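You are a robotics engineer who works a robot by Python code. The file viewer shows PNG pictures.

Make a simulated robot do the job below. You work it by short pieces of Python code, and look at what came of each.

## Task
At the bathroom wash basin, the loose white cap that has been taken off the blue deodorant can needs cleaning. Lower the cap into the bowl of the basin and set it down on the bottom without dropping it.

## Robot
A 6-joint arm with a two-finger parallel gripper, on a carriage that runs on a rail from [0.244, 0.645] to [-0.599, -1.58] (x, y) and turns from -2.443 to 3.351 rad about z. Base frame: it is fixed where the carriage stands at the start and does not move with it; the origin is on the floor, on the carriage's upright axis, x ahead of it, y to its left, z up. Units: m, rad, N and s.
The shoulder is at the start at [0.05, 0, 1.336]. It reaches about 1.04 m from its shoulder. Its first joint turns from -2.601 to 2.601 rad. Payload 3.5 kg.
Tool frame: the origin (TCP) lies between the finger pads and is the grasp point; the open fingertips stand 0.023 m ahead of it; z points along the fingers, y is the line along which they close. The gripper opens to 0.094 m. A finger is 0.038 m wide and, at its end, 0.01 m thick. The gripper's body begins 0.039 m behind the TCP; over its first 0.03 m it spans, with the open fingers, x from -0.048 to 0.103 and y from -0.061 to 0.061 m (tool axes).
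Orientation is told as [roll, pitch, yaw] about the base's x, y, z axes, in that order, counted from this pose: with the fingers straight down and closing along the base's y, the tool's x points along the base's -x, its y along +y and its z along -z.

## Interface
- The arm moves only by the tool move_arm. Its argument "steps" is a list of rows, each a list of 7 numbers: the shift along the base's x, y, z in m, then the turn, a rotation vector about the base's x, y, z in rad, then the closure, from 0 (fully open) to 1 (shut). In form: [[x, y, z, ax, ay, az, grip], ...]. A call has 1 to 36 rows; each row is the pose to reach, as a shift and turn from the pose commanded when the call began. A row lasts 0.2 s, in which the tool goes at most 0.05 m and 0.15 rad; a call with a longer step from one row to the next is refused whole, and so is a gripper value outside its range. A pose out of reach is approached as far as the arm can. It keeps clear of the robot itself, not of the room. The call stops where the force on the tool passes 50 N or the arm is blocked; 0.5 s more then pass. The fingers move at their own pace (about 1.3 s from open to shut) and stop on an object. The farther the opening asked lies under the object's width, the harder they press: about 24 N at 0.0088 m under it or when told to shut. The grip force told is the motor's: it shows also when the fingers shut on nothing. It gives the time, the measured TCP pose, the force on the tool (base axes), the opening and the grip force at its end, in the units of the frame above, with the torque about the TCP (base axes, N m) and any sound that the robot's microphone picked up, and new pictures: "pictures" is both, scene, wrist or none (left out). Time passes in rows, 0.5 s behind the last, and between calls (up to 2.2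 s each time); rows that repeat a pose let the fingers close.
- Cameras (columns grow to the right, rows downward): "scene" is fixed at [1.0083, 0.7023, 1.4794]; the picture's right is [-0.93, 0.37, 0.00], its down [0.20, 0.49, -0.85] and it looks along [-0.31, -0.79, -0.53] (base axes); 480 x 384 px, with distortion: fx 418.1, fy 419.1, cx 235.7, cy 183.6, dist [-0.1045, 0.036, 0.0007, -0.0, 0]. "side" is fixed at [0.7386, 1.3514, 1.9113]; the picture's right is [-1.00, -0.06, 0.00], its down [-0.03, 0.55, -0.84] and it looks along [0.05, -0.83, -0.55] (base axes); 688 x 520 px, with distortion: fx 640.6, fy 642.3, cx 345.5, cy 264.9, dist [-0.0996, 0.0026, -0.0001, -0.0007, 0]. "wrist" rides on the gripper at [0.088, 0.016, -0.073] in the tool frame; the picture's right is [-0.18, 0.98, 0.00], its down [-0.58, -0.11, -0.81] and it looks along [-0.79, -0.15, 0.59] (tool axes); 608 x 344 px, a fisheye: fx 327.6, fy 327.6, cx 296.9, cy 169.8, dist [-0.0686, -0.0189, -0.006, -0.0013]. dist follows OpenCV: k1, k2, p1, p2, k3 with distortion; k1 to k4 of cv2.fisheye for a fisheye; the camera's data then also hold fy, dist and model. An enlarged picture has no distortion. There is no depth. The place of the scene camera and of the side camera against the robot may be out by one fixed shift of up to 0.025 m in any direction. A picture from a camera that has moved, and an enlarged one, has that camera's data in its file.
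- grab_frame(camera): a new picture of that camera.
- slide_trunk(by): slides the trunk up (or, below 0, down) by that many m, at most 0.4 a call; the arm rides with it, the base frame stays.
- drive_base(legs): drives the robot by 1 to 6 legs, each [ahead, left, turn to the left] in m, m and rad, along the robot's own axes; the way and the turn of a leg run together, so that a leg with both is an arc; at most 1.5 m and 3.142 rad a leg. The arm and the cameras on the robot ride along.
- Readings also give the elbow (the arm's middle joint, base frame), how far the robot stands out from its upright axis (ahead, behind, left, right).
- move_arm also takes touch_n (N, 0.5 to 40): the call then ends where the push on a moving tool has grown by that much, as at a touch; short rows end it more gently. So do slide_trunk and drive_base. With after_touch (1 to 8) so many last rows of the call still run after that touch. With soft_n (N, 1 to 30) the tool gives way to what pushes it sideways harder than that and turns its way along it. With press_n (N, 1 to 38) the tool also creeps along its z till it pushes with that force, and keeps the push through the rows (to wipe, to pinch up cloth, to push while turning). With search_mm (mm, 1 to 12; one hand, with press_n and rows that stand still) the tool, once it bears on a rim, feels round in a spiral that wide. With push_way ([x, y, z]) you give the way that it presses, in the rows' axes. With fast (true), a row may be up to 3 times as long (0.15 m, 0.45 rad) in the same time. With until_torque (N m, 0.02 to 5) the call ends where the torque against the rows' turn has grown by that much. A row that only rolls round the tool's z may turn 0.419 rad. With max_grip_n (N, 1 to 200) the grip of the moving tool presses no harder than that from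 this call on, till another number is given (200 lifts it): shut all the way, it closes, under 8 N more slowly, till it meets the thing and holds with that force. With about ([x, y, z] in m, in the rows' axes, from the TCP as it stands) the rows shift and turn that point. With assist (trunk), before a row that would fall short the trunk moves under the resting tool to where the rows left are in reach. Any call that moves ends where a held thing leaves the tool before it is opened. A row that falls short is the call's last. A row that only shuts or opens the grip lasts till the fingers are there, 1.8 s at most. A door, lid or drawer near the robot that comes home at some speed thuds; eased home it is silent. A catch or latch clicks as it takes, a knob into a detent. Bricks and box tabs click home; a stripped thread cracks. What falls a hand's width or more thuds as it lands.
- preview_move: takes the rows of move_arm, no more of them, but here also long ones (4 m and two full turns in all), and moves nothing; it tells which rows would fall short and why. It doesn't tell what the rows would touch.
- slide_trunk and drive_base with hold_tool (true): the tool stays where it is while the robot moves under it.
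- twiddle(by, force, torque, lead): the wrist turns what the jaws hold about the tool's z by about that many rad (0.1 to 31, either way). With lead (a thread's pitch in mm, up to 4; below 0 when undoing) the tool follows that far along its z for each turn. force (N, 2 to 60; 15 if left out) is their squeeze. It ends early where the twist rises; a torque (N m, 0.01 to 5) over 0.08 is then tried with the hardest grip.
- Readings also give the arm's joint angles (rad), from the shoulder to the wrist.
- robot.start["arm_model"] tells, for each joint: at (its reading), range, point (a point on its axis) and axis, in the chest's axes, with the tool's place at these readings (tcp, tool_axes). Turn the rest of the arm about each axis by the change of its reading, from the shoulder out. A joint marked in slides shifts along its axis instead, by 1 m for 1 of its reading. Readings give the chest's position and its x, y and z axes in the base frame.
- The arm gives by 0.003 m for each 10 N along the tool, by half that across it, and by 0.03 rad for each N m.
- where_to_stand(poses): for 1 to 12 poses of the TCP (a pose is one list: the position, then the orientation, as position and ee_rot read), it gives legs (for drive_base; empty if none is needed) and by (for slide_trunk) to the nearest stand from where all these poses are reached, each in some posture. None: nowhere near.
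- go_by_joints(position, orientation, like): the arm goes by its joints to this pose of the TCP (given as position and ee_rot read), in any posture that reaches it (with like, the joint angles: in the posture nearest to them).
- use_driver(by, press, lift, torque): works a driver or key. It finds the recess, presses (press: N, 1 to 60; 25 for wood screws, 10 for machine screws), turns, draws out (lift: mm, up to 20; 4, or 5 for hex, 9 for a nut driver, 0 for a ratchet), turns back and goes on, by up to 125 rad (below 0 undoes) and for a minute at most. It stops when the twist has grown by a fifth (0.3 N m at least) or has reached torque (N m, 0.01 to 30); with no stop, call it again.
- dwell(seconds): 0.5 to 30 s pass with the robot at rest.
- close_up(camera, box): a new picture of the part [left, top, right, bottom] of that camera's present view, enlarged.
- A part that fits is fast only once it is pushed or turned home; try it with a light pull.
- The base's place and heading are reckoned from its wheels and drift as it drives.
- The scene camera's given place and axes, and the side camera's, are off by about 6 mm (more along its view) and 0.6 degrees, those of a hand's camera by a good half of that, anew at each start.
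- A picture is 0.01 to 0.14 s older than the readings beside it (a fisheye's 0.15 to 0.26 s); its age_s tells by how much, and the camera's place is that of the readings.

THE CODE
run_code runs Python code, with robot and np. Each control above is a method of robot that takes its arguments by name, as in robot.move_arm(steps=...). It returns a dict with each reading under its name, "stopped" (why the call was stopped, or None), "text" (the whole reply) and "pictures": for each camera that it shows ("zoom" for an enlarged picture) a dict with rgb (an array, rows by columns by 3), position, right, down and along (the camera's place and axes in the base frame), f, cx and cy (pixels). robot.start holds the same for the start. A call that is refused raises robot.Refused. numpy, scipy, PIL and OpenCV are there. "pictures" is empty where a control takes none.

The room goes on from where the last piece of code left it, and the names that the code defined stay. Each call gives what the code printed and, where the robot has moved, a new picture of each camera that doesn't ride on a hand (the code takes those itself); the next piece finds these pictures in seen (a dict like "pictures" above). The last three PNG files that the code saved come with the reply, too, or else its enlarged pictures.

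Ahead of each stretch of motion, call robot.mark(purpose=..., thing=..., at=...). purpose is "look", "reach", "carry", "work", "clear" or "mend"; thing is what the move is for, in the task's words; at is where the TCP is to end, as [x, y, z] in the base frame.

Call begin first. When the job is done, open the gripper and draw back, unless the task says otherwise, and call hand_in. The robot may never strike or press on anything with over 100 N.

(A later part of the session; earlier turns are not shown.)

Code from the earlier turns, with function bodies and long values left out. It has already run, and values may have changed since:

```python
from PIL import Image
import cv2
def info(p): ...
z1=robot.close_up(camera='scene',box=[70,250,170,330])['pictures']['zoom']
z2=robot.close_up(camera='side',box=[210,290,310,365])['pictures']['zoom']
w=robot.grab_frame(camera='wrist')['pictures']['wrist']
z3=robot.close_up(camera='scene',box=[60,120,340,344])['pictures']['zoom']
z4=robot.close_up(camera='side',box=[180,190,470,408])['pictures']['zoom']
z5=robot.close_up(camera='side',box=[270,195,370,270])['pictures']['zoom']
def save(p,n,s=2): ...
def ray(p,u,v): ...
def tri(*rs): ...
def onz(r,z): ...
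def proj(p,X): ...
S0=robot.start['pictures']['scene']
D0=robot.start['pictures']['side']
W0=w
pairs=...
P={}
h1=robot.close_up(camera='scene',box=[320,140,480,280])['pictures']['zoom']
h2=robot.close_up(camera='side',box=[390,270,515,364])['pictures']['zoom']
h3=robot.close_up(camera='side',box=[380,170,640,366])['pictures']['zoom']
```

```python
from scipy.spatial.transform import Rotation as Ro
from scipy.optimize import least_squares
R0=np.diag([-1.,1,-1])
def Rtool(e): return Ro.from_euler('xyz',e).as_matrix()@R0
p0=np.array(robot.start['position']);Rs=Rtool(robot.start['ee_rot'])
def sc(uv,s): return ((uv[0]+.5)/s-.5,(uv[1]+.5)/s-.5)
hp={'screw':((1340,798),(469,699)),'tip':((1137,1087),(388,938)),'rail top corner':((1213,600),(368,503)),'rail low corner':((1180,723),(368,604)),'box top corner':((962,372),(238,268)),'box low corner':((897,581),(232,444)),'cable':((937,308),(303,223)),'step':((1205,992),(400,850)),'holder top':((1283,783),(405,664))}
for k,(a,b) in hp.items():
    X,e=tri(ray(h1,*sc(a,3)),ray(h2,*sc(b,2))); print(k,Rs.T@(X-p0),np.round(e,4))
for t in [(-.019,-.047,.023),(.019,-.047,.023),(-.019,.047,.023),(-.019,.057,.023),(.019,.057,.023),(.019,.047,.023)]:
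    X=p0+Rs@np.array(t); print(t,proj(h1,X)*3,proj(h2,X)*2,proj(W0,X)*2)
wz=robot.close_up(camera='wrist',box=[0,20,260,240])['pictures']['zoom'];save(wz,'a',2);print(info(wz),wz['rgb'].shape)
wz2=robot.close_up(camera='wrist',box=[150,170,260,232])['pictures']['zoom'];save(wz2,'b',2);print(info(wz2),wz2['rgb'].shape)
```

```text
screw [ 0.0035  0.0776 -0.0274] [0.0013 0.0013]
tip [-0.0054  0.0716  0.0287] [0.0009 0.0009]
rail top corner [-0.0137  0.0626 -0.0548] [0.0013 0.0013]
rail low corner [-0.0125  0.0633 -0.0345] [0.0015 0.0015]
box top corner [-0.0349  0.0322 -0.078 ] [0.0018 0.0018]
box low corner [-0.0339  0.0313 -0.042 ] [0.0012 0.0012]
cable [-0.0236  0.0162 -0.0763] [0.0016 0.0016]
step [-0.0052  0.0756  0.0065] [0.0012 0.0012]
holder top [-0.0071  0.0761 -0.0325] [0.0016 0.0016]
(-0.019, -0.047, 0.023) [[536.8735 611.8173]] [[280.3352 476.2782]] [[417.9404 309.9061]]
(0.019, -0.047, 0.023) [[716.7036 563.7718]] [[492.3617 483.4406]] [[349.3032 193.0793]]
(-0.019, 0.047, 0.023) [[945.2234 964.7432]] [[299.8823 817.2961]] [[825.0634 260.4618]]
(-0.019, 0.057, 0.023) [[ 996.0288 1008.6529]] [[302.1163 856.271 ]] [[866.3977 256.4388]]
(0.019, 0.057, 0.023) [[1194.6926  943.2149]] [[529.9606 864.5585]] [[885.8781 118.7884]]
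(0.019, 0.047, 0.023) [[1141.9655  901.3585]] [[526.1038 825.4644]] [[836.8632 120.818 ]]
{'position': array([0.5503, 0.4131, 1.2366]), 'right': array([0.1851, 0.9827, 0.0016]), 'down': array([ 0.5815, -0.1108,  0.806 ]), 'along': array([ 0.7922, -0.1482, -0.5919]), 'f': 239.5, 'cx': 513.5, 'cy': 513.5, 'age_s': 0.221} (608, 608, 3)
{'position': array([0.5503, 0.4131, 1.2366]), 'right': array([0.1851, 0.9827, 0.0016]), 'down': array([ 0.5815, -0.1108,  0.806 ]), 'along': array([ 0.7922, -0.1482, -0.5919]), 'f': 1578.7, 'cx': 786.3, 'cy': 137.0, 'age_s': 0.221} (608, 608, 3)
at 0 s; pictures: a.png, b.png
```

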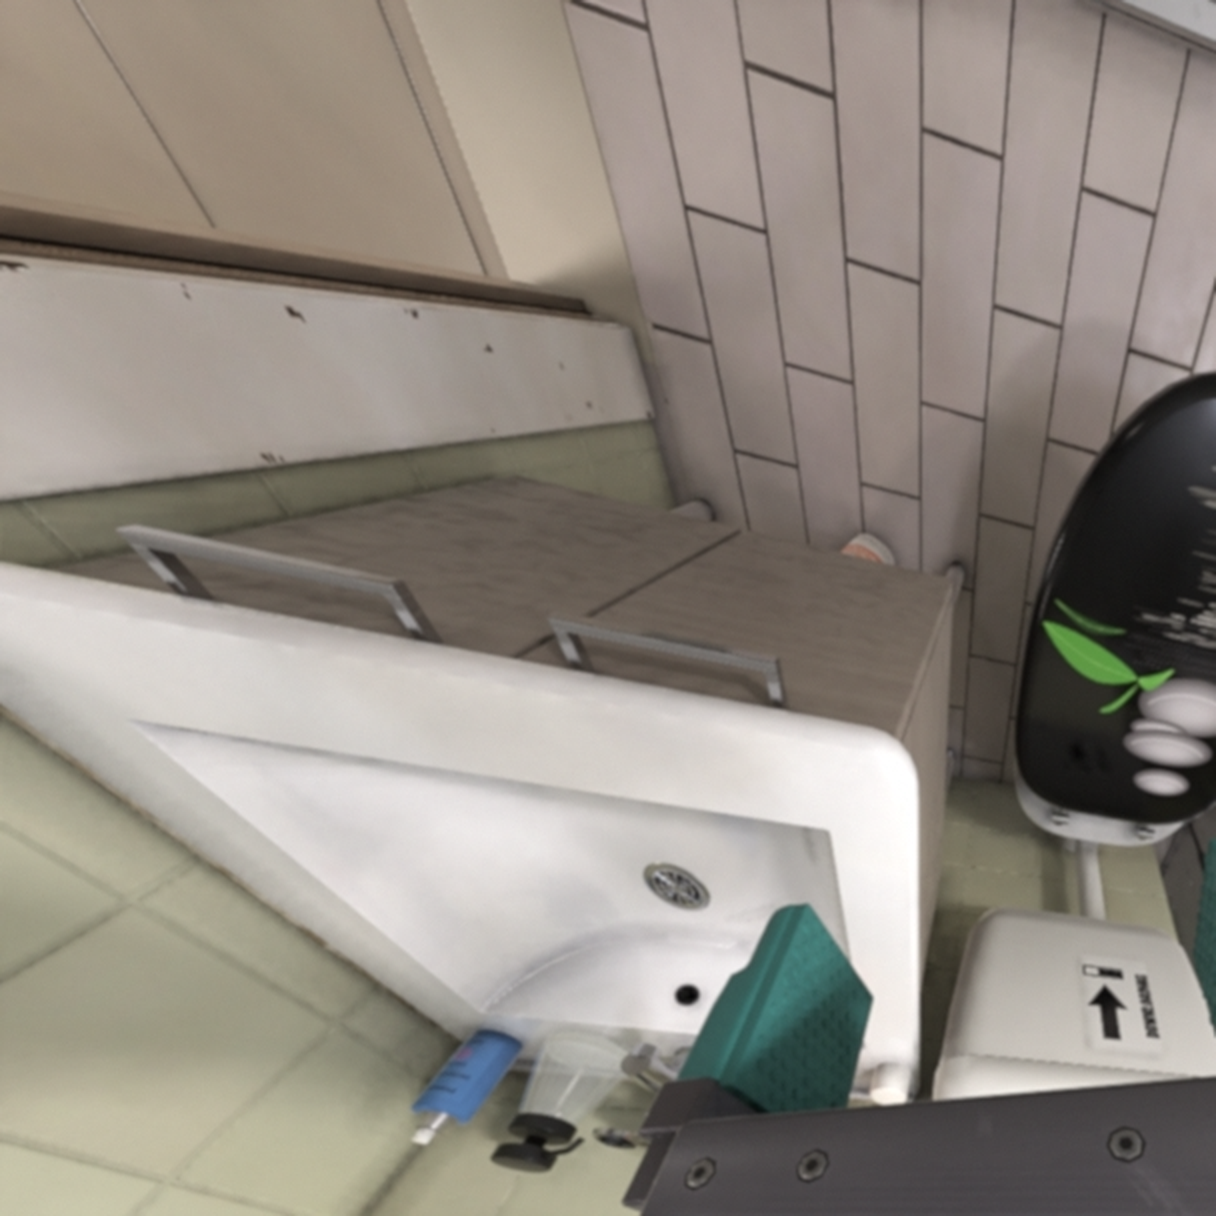

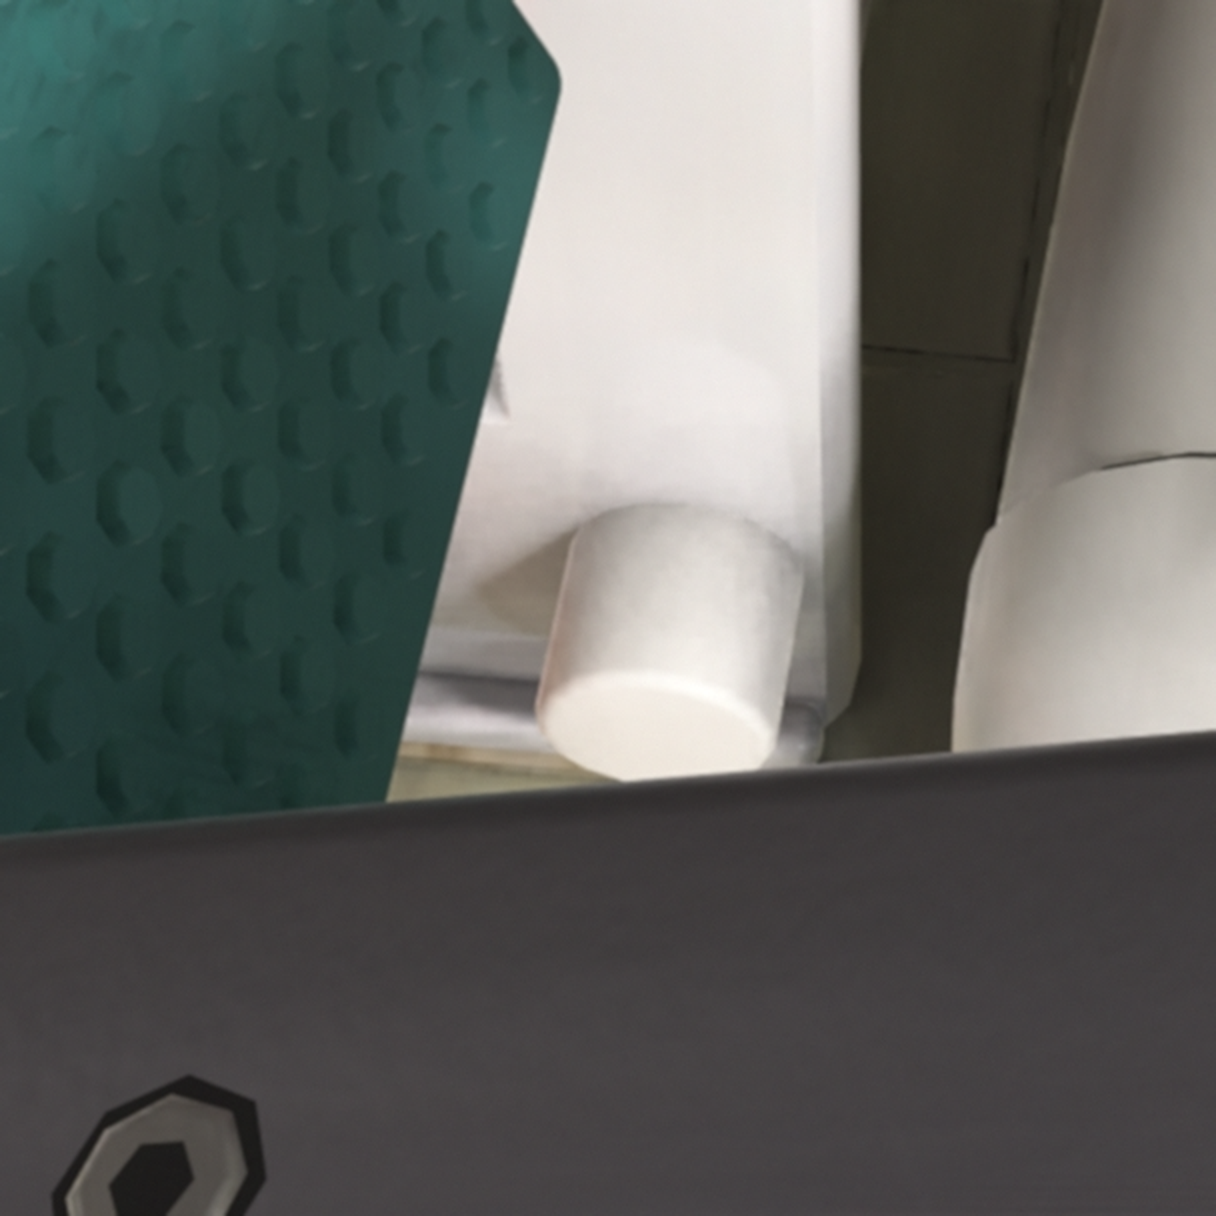

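```python
wz3=robot.close_up(camera='wrist',box=[130,40,480,240])['pictures']['zoom'];save(wz3,'a',2);print(info(wz3),wz3['rgb'].shape)
s6=robot.close_up(camera='scene',box=[0,170,200,384])['pictures']['zoom'];save(s6,'b',3);print(info(s6),s6['rgb'].shape)
d6=robot.close_up(camera='side',box=[150,235,330,400])['pictures']['zoom'];save(d6,'c',2);print(info(d6),d6['rgb'].shape)
```

```text
{'position': array([0.5503, 0.4131, 1.2366]), 'right': array([0.1851, 0.9827, 0.0016]), 'down': array([ 0.5815, -0.1108,  0.806 ]), 'along': array([ 0.7922, -0.1482, -0.5919]), 'f': 456.8, 'cx': 284.8, 'cy': 360.4, 'age_s': 0.221} (608, 608, 3)
{'position': array([1.0083, 0.7023, 1.4794]), 'right': array([-0.9303,  0.3667,  0.    ]), 'down': array([ 0.1951,  0.495 , -0.8467]), 'along': array([-0.3105, -0.7877, -0.532 ]), 'f': 716.1, 'cx': 454.7, 'cy': 24.0, 'age_s': 0.119} (384, 480, 3)
{'position': array([0.7386, 1.3514, 1.9113]), 'right': array([-0.9984, -0.0565,  0.    ]), 'down': array([-0.0311,  0.5491, -0.8352]), 'along': array([ 0.0472, -0.8338, -0.55  ]), 'f': 1983.3, 'cx': 674.6, 'cy': 92.9, 'age_s': 0.115} (516, 688, 3)
at 0 s; pictures: a.png, b.png, c.png
```

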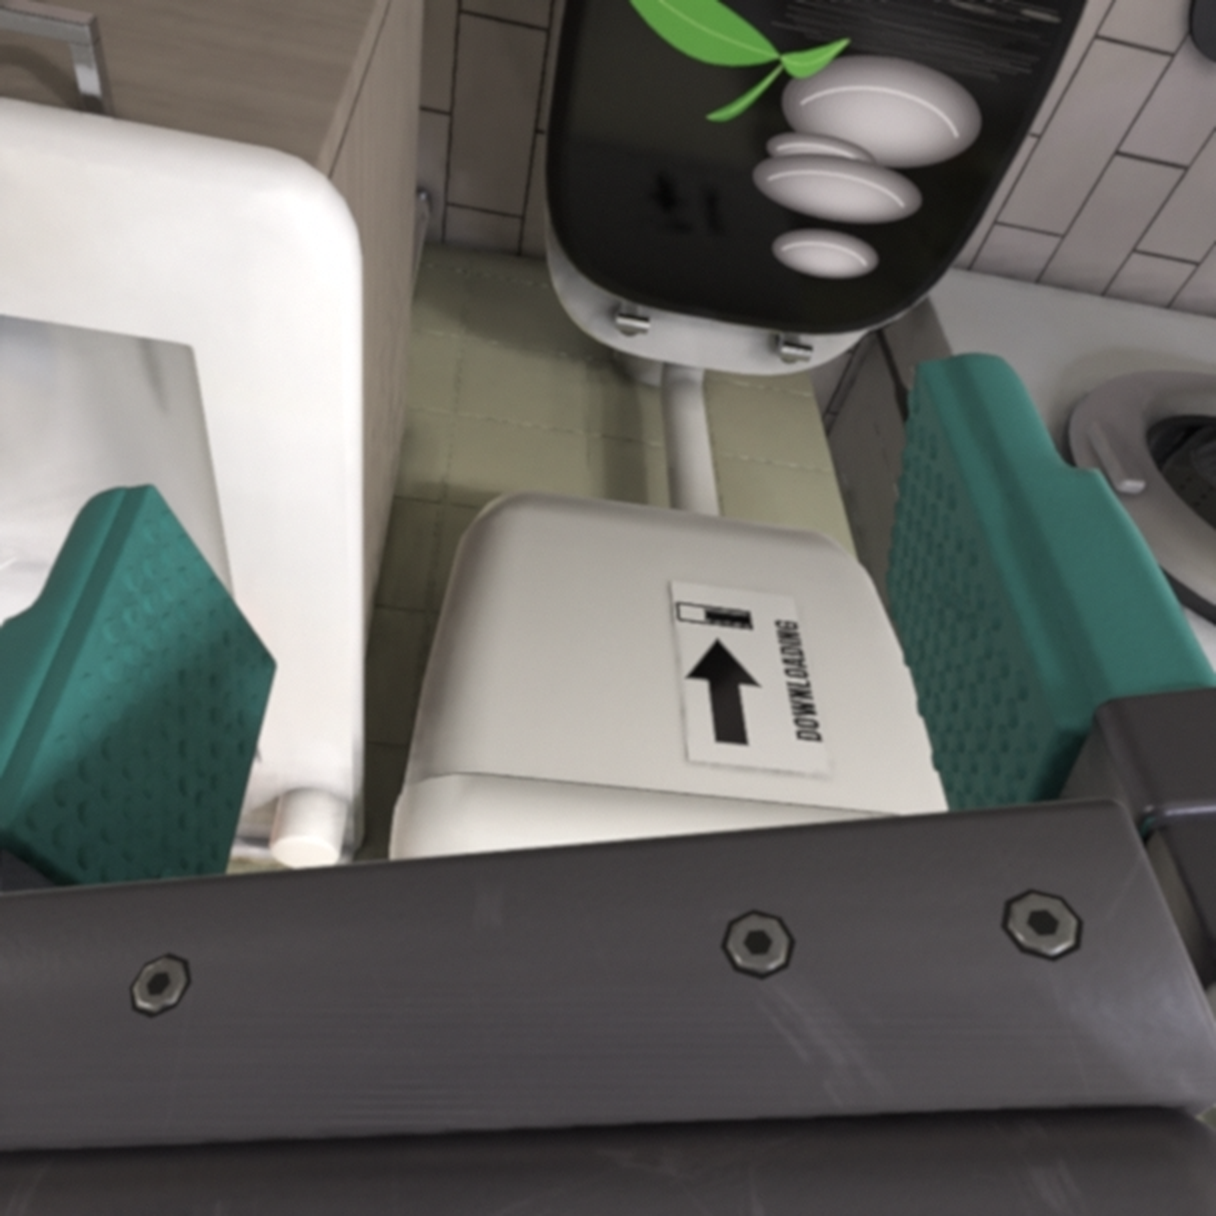

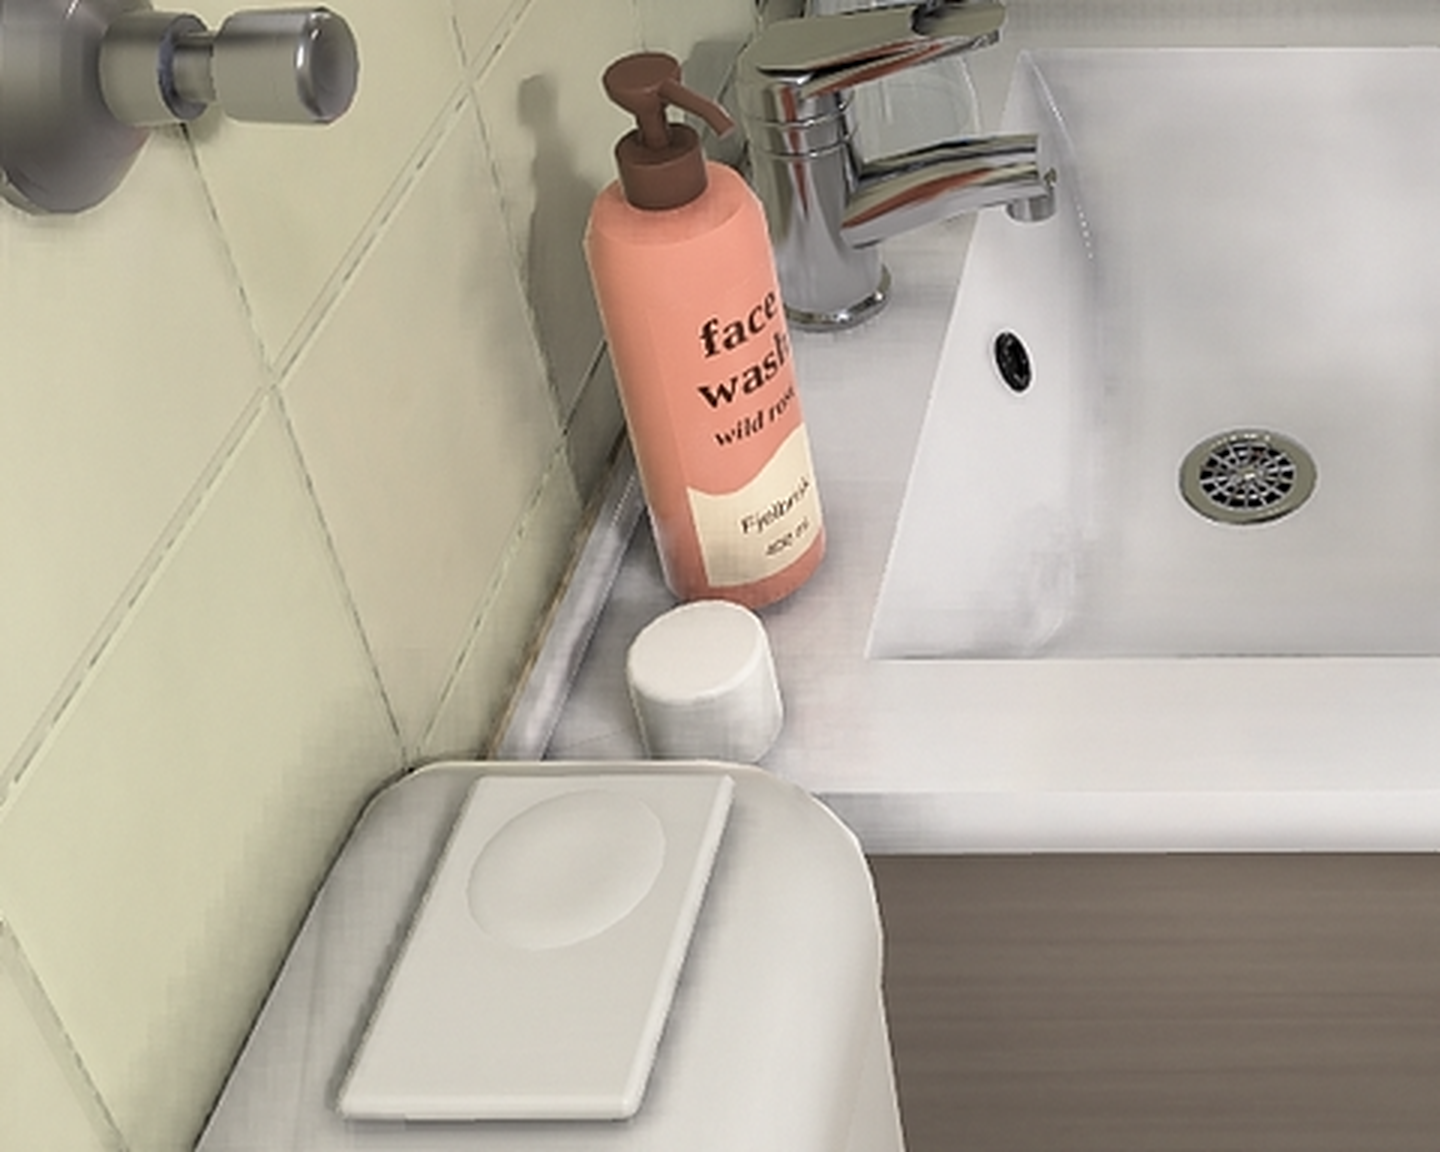

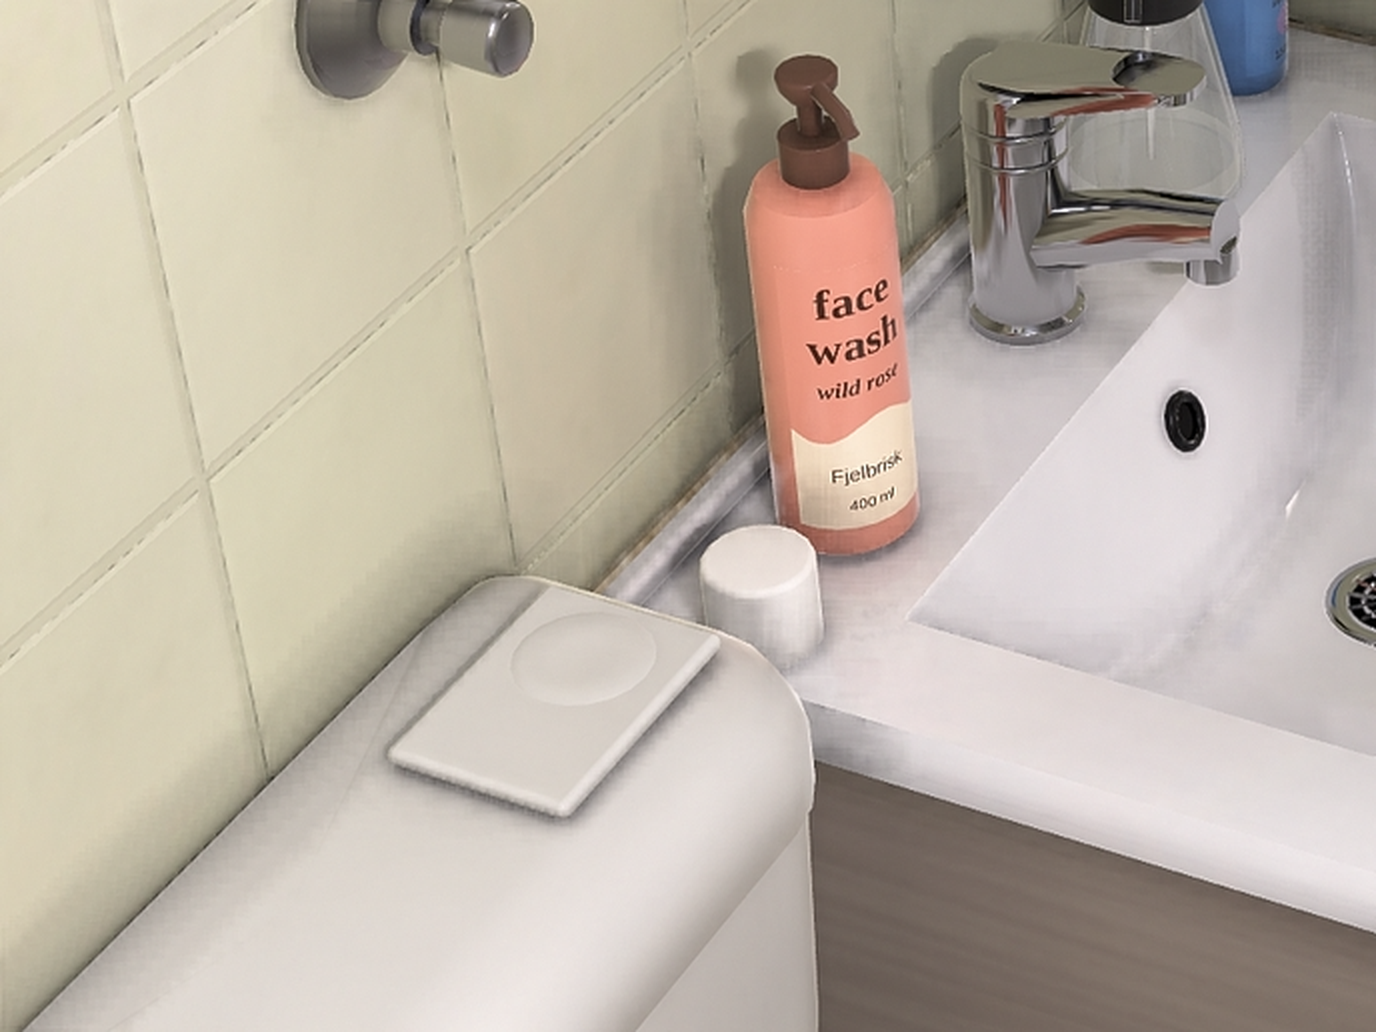

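```python
OBS=[] # (name,cam,pic,uv,sigma_px,Rtool)
def ob(n,c,p,uv,s,sig=1.5,Rt=None): OBS.append((n,c,p,sc(uv,s),sig,Rt if Rt is not None else Rs))
for k in ['near-back corner','near-front','far-back','drain','pump top','nozzle can','overflow','pump spout']:
    ob(k,'S',z3,pairs[k][0],2,.8);ob(k,'D',z4,pairs[k][1],2,1.)
for k in ['spout','lever tip']:
    ob(k,'S',z3,pairs[k][0],2,3);ob(k,'D',z4,pairs[k][1],2,3.)
ob('far-front','S',z3,(757,202),2,.8);ob('far-front','W',wz,(130,720),2,1.5)
ob('cap','S',z1,(186,209),1,1.5);ob('cap','D',z2,(278,239),1,1.5);ob('cap','W',wz2,(656,733),2,2)
ob('drain','W',wz,(677,886),2,.6);ob('overflow','W',wz,(687,995),2,.6);ob('near-front','W',wz3,(193,346),2,.8);ob('far-back','W',wz,(482,1013),2,1.2);ob('nozzle can','W',wz,(421,1141),2,1);ob('near-back corner','W',wz2,(512,423),2,3)
for k,(a,b) in {'fl1':((734,777),(720,636)),'fl2':((476,777),(552,586)),'fl3':((338,1106),(388,756)),'fl4':((632,1106),(565,811)),'wall1':((272,390),(466,246)),'wall2':((470,85),(686,48)),'wall3':((563,437),(722,368)),'valve':((333,65),(513,40)),'label':((709,586),(803,524)),'label2':((687,485),(791,428))}.items():
    ob(k,'S',s6,a,3,1.);ob(k,'D',d6,b,2,1.5)
for k,(a,b) in {'shelf near':((88,100),(246,199)),'shelf far':((156,21),(345,120))}.items():
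    ob(k,'S',S0,a,1,1);ob(k,'D',D0,b,1,1)
ob('arrow','D',D0,(441,931),2,1);ob('arrow','W',wz3,(717,638),2,1)
for k,(a,b) in hp.items():
    if k!='tip': ob(k,'S',h1,a,3,1 if k in('screw','cable') else 2.5);ob(k,'D',h2,b,2,1 if k in('screw','cable') else 2.5)
KN={}
def kn(n,t,p=p0,R=Rs): KN[n]=p+R@np.array(t)
kn('t1',(-.019,-.047,.023));kn('t2',(.019,-.047,.023));kn('t3',(-.019,.047,.023));kn('t4',(-.019,.056,.023));kn('t5',(.019,.056,.023));kn('t6',(.019,.047,.023))
ob('t1','S',h1,(665,678),3,2);ob('t2','S',h1,(842,630),3,2);ob('t3','S',h1,(1098,1048),3,2);ob('t4','S',h1,(1140,1091),3,3)
ob('t4','D',h2,(386,939),2,3);ob('t5','D',h2,(622,947),2,3)
ob('t1','W',wz3,(277,662),2,2);ob('t2','W',wz3,(152,484),2,2);ob('t6','W',wz3,(917,363),2,2)
def adj(p,dp,dr):
    q=dict(p);M=Ro.from_rotvec(dr).as_matrix()
    q['position']=np.array(p['position'])+dp
    for k in('right','down','along'): q[k]=M@np.array(p[k])
    return q
def cor(p,c,x=None,Rt=None):
    x=XC if x is None else x
    if c=='S': return adj(p,x[0:3]+x[3:6],x[6:9])
    if c=='D': return adj(p,x[0:3]+x[9:12],x[12:15])
    Rt=Rs if Rt is None else Rt
    return adj(p,Rt@x[15:18],Rt@x[18:21])
def fit():
    global XC,Q
    names=sorted({o[0] for o in OBS}-set(KN))
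    X0=np.concatenate([np.zeros(21)]+[tri(*[ray(o[2],*o[3]) for o in OBS if o[0]==n])[0] for n in names])
    sg=np.array([.014]*3+[.005]*3+[.007]*3+[.005]*3+[.007]*3+[.0025]*3+[.004]*3)
    def res(x):
        pts=dict(zip(names,x[21:].reshape(-1,3)));pts.update(KN)
        r=[(proj(cor(p,c,x,Rt),pts[n])[0]-uv)/s for n,c,p,uv,s,Rt in OBS]
        zz=np.array([pts[k][2] for k in('near-back corner','near-front','far-back','far-front')])
        return np.concatenate(r+[x[:21]/sg,(zz-zz.mean())/.001])
    s=least_squares(res,X0,loss='soft_l1');XC=s.x[:21];Q=dict(zip(names,s.x[21:].reshape(-1,3)))
    r=res(s.x)
    print(XC.reshape(-1,3),s.cost)
    print([(o[0],o[1],np.round(r[2*i:2*i+2],1)) for i,o in enumerate(OBS) if np.abs(r[2*i:2*i+2]).max()>1.5])
fit()
e=Q['near-back corner']-Q['near-front'];e2=Q['near-back corner']-Q['far-back'];print(np.arctan2(e[1],e[0]),np.arctan2(e2[1],e2[0])-np.pi/2)
TH=-0.3622
RM=Ro.from_euler('z',TH).as_matrix() # room->base
for k,v in Q.items(): print(k,v,RM.T@v if k not in hp else ('tool',Rs.T@(v-p0)))
```

```text
[[ 0.0133 -0.0162  0.0051]
 [ 0.0008  0.0027  0.0026]
 [ 0.0012  0.0015  0.0072]
 [ 0.0005 -0.0057 -0.0018]
 [ 0.0026 -0.003  -0.0029]
 [-0.0037  0.0044  0.0007]
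 [ 0.0014 -0.0012 -0.0014]] 11.447499006531084
[('t1', 'W', array([1.1, 1.8]))]
-0.36158734658935354 -0.36560601242828494
arrow [1.0793 0.4309 0.7828] [0.8566 0.7854 0.7828]
box low corner [0.6856 0.4123 1.2119] ('tool', array([-0.0472,  0.0144, -0.0467]))
box top corner [0.6866 0.4132 1.2481] ('tool', array([-0.0482,  0.0153, -0.0829]))
cable [0.6753 0.3971 1.2461] ('tool', array([-0.0369, -0.0008, -0.081 ]))
cap [1.0471 0.1486 0.9525] [0.9266 0.51   0.9525]
drain [ 0.8069 -0.0158  0.8059] [0.7601 0.2711 0.8059]
far-back [ 0.8484 -0.2393  0.9162] [0.8782 0.0769 0.9162]
far-front [ 0.5758 -0.1356  0.9162] [0.5865 0.0773 0.9162]
fl1 [1.0412 0.2403 0.9906] [0.8885 0.5937 0.9906]
fl2 [1.111  0.2068 0.9832] [0.9657 0.5871 0.9832]
fl3 [1.1465 0.303  0.9845] [0.9647 0.6895 0.9845]
fl4 [1.0778 0.3315 0.9878] [0.8904 0.6919 0.9878]
holder top [0.659  0.4577 1.2031] ('tool', array([-0.0207,  0.0598, -0.0379]))
label [1.0413 0.0924 0.9251] [0.941  0.4554 0.9251]
label2 [1.041 0.097 0.977] [0.9391 0.4596 0.977 ]
lever tip [ 0.889  -0.0556  1.0481] [0.8511 0.2631 1.0481]
near-back corner [0.9928 0.1378 0.916 ] [0.8795 0.4807 0.916 ]
near-front [0.7198 0.2411 0.9162] [0.5877 0.4805 0.9162]
nozzle can [ 0.8941 -0.2735  1.0414] [0.933  0.061  1.0414]
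overflow [ 0.9022 -0.0515  0.8746] [0.8619 0.2715 0.8746]
pump spout [1.0065 0.099  1.1163] [0.9062 0.4492 1.1163]
pump top [1.0276 0.0743 1.1287] [0.9346 0.4336 1.1287]
rail low corner [0.6644 0.4448 1.2049] ('tool', array([-0.026 ,  0.0469, -0.0397]))
rail top corner [0.6656 0.4441 1.2252] ('tool', array([-0.0273,  0.0462, -0.06  ]))
screw [0.6485 0.4593 1.198 ] ('tool', array([-0.0101,  0.0614, -0.0328]))
shelf far [ 0.8412 -0.271   1.3075] [0.8827 0.0447 1.3075]
shelf near [1.0181 0.1849 1.3087] [0.8865 0.5337 1.3087]
spout [ 0.8881 -0.045   0.9564] [0.8465 0.2726 0.9564]
step [0.6571 0.4573 1.164 ] ('tool', array([-0.0188,  0.0594,  0.0012]))
valve [1.0901 0.2285 1.2337] [0.9384 0.5999 1.2337]
wall1 [1.1355 0.172  1.1093] [1.0009 0.5632 1.1093]
wall2 [1.0808 0.0388 1.114 ] [0.9969 0.4193 1.114 ]
wall3 [1.0805 0.0388 0.9625] [0.9967 0.4192 0.9625]
at 0 s; pictures: none, as the robot has not moved
```

```python
def rb(X): return np.atleast_2d(X)@RM.T
def circ(c,r,z,n=48):
    a=np.linspace(0,2*np.pi,n);return np.stack([c[0]+r*np.cos(a),c[1]+r*np.sin(a),np.full(n,z)],1)
def overlay(p,c,lines,name,s=2,Rt=None):
    im=np.array(Image.fromarray(p['rgb']).resize((p['rgb'].shape[1]*s,p['rgb'].shape[0]*s),Image.LANCZOS))
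    q=cor(p,c,None,Rt)
    for i,L in enumerate(lines):
        uv=(proj(q,L)+.5)*s-.5
        cv2.polylines(im,[np.round(uv).astype(np.int32)],False,[(255,0,0),(0,160,0),(0,0,255)][i%3],1,cv2.LINE_AA)
    Image.fromarray(im).save(name+'.png')
def axd(r,c):
    o,d=r;n=np.cross(d,[0,0,1]);n/=np.linalg.norm(n);return (o-c)@n
print('cap r',[axd(ray(cor(p,c),*uv),Q['cap']) for p,c,uv in [(z1,'S',(125,245)),(z1,'S',(259,245)),(z2,'D',(216,280)),(z2,'D',(348,280)),(wz2,'W',(276,315)),(wz2,'W',(396,325))]])
print('bottle r',[axd(ray(cor(p,c),*uv),Q['pump top']) for p,c,uv in [(z1,'S',(141,80)),(z1,'S',(297,80)),(z2,'D',(287,100)),(z2,'D',(450,100)),(s6,'S',(590/3,270/3)),(s6,'S',(772/3,250/3)),(d6,'D',(746/2,240/2)),(d6,'D',(898/2,240/2))]])
for z in (.96,.97,.98):
  print(z,'cistern edge',[RM.T@onz(ray(cor(p,c),*uv),z) for p,c,uv in [(s6,'S',(200,254)),(d6,'D',(330,306)),(wz2,'W',(477,370)),(s6,'S',(298,360)),(wz2,'W',(487,280))]])
cap=(RM.T@Q['cap']);bot=(RM.T@Q['pump top'])
L=[rb(circ(cap,.0225,.916)),rb(circ(cap,.0225,.951)),rb(circ(bot,.029,.916)),rb(circ(bot,.029,1.07)),rb(np.array([[1,.565,.975],[.86,.565,.975],[.86,.9,.975]]))]
overlay(s6,'S',L,'a',3);overlay(d6,'D',L,'b',2);overlay(wz2,'W',L,'c',1)
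```

```text
cap r [np.float64(-0.02305722644140406), np.float64(0.022378101466914203), np.float64(-0.022968331705201798), np.float64(0.022643180035387494), np.float64(0.022355758337018514), np.float64(-0.022423985918127977)]
bottle r [np.float64(-0.02830313707082774), np.float64(0.02995239565087219), np.float64(-0.02845594470044089), np.float64(0.029920633848915048), np.float64(-0.0285706322855803), np.float64(0.028936855928069206), np.float64(-0.028201747727496448), np.float64(0.029836460027680402)]
0.96 cistern edge [array([0.9411, 0.5628, 0.96  ]), array([0.9378, 0.5607, 0.96  ]), array([0.905 , 0.5663, 0.96  ]), array([0.8329, 0.6676, 0.96  ]), array([0.8392, 0.5683, 0.96  ])]
0.97 cistern edge [array([0.9368, 0.5713, 0.97  ]), array([0.9304, 0.5706, 0.97  ]), array([0.8856, 0.567 , 0.97  ]), array([0.8306, 0.674 , 0.97  ]), array([0.8222, 0.5689, 0.97  ])]
0.98 cistern edge [array([0.9325, 0.5797, 0.98  ]), array([0.923 , 0.5806, 0.98  ]), array([0.8662, 0.5678, 0.98  ]), array([0.8283, 0.6805, 0.98  ]), array([0.8052, 0.5696, 0.98  ])]
at 0 s; pictures: a.png, b.png, c.png
```

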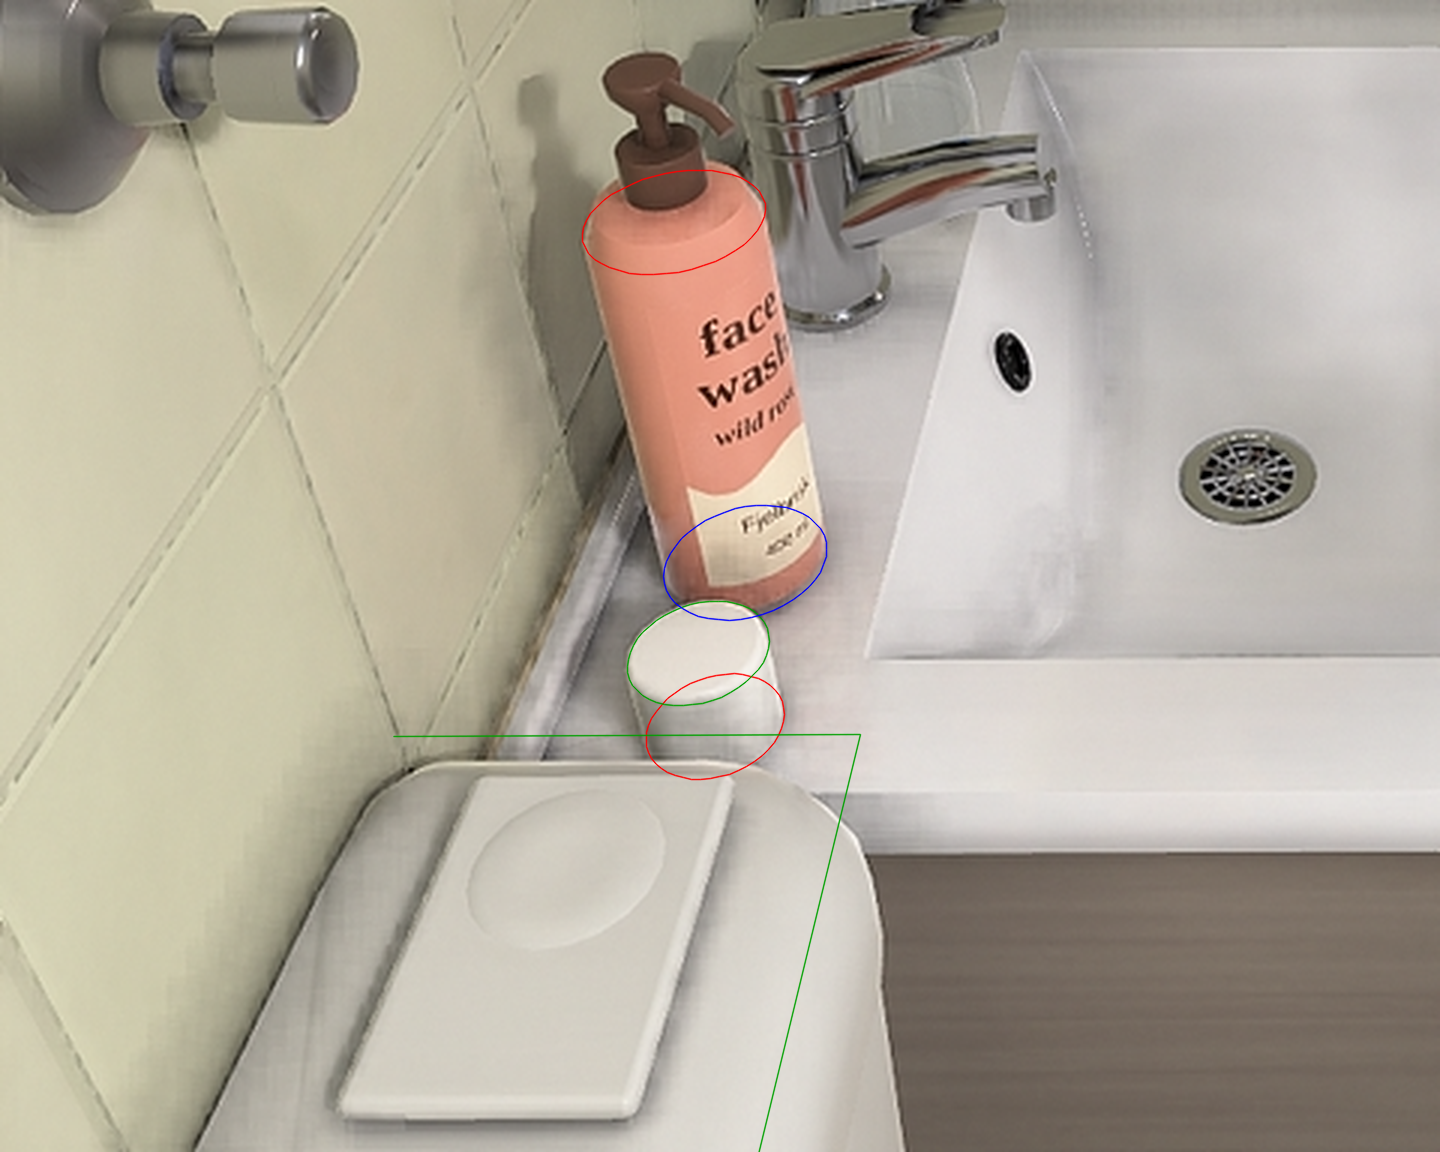

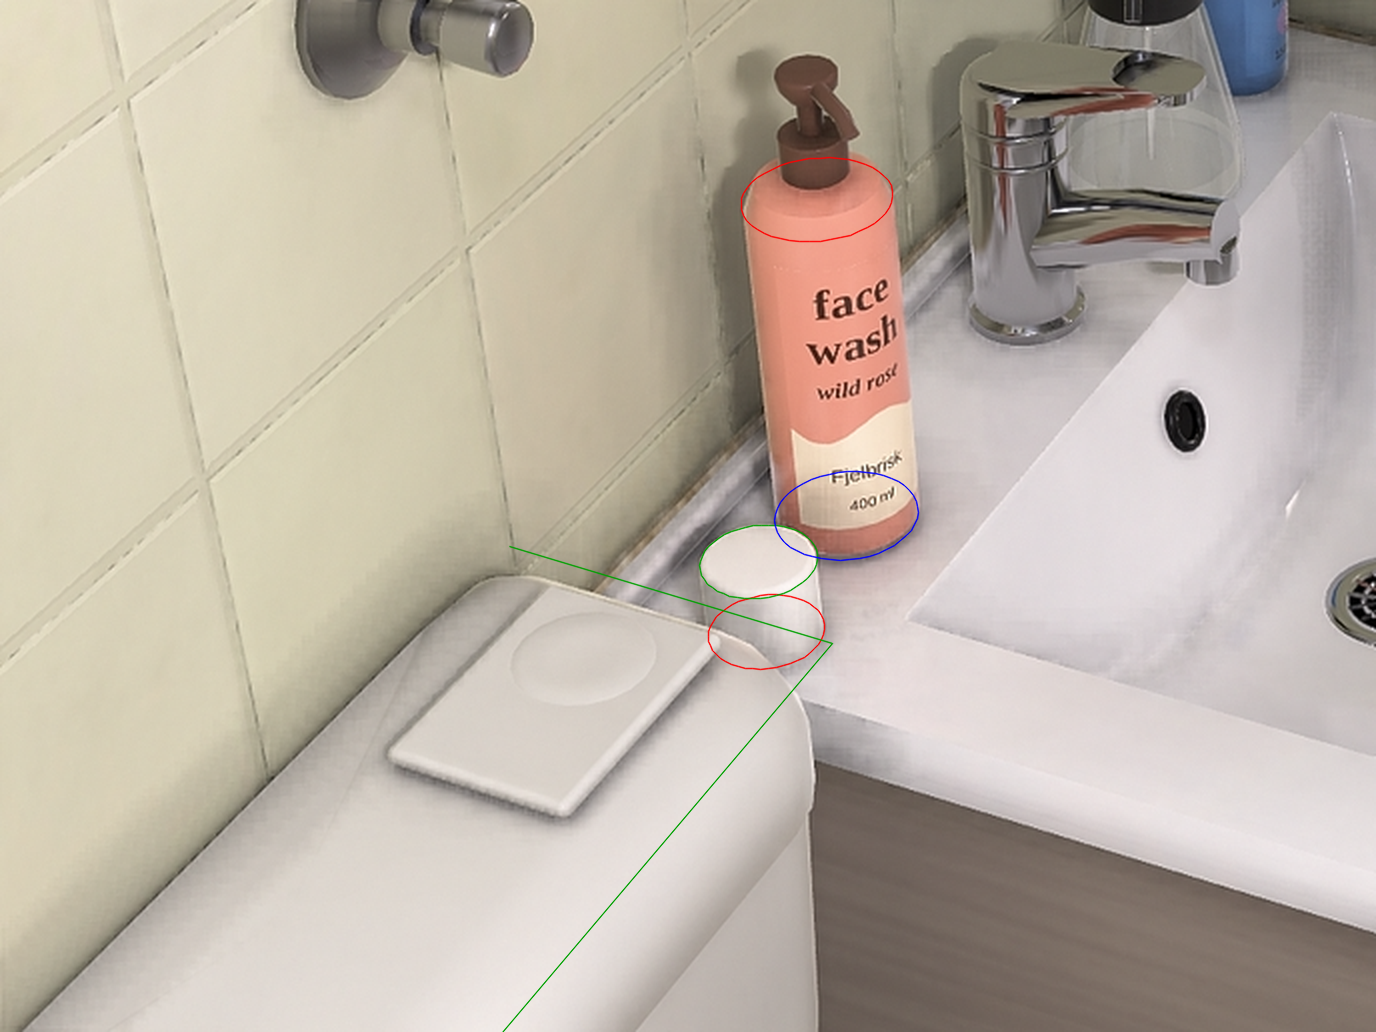

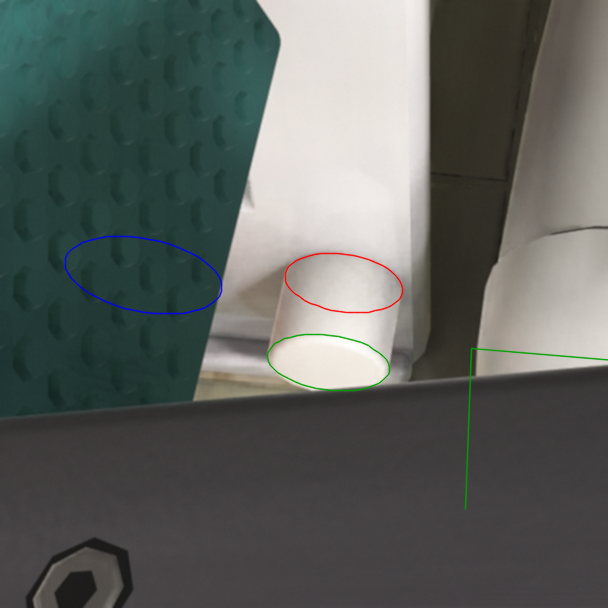

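```python
def onplane(r,p,n):
    o,d=r;o=RM.T@o;d=RM.T@d;return o+d*((np.array(p)-o)@n)/(d@n)
nb=np.array([1,0,-.41])
print('back curve');
for uv in [(490,1003),(520,972),(560,947),(600,933),(650,927),(700,930),(750,938)]: print(onplane(ray(cor(wz,'W'),*sc(uv,2)),(.877,0,.916),nb))
for uv in [(781,325),(789,380),(786,450),(772,530),(742,600),(700,660),(640,715)]: print('D',onplane(ray(cor(z4,'D'),*sc(uv,2)),(.877,0,.916),nb))
for uv in [(735,250),(705,310),(688,380),(683,450),(692,520),(720,575)]: print('S',onplane(ray(cor(z3,'S'),*sc(uv,2)),(.59,0,.916),np.array([1,0,.41])))
print('drain edge',[RM.T@onz(ray(cor(z3,'S'),*sc(uv,2)),.806) for uv in [(484,481),(575,481),(529,449),(529,512)]])
b1=robot.close_up(camera='scene',box=[135,170,310,305])['pictures']['zoom']
b2=robot.close_up(camera='side',box=[270,245,430,372])['pictures']['zoom']
for n,p in(('a',b1),('b',b2)):
    g=cv2.GaussianBlur(p['rgb'].astype(float).mean(2),(0,0),1);Image.fromarray(np.clip((g-130)*2.7,0,255).astype(np.uint8)).resize((g.shape[1]*2,g.shape[0]*2)).save(n+'.png')
```

```text
back curve
[0.8727 0.0816 0.9056]
[0.8582 0.0994 0.8702]
[0.8452 0.1297 0.8384]
[0.8367 0.165  0.8176]
[0.831  0.2146 0.8039]
[0.8295 0.2685 0.8002]
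[0.8304 0.3254 0.8024]
D [0.8705 0.0812 0.9003]
D [0.8587 0.0959 0.8714]
D [0.8468 0.1277 0.8423]
D [0.8359 0.1737 0.8157]
D [0.8308 0.2291 0.8033]
D [0.8304 0.2888 0.8023]
D [0.8348 0.3581 0.8131]
S [0.6034 0.0952 0.8833]
S [0.6253 0.1017 0.83  ]
S [0.6401 0.1453 0.7937]
S [0.6469 0.2085 0.7772]
S [0.6449 0.2874 0.782 ]
S [0.6326 0.3676 0.8121]
drain edge [array([0.7916, 0.2728, 0.806 ]), array([0.7275, 0.2731, 0.806 ]), array([0.7612, 0.2394, 0.806 ]), array([0.7587, 0.3037, 0.806 ])]
at 0 s; pictures: a.png, b.png
```

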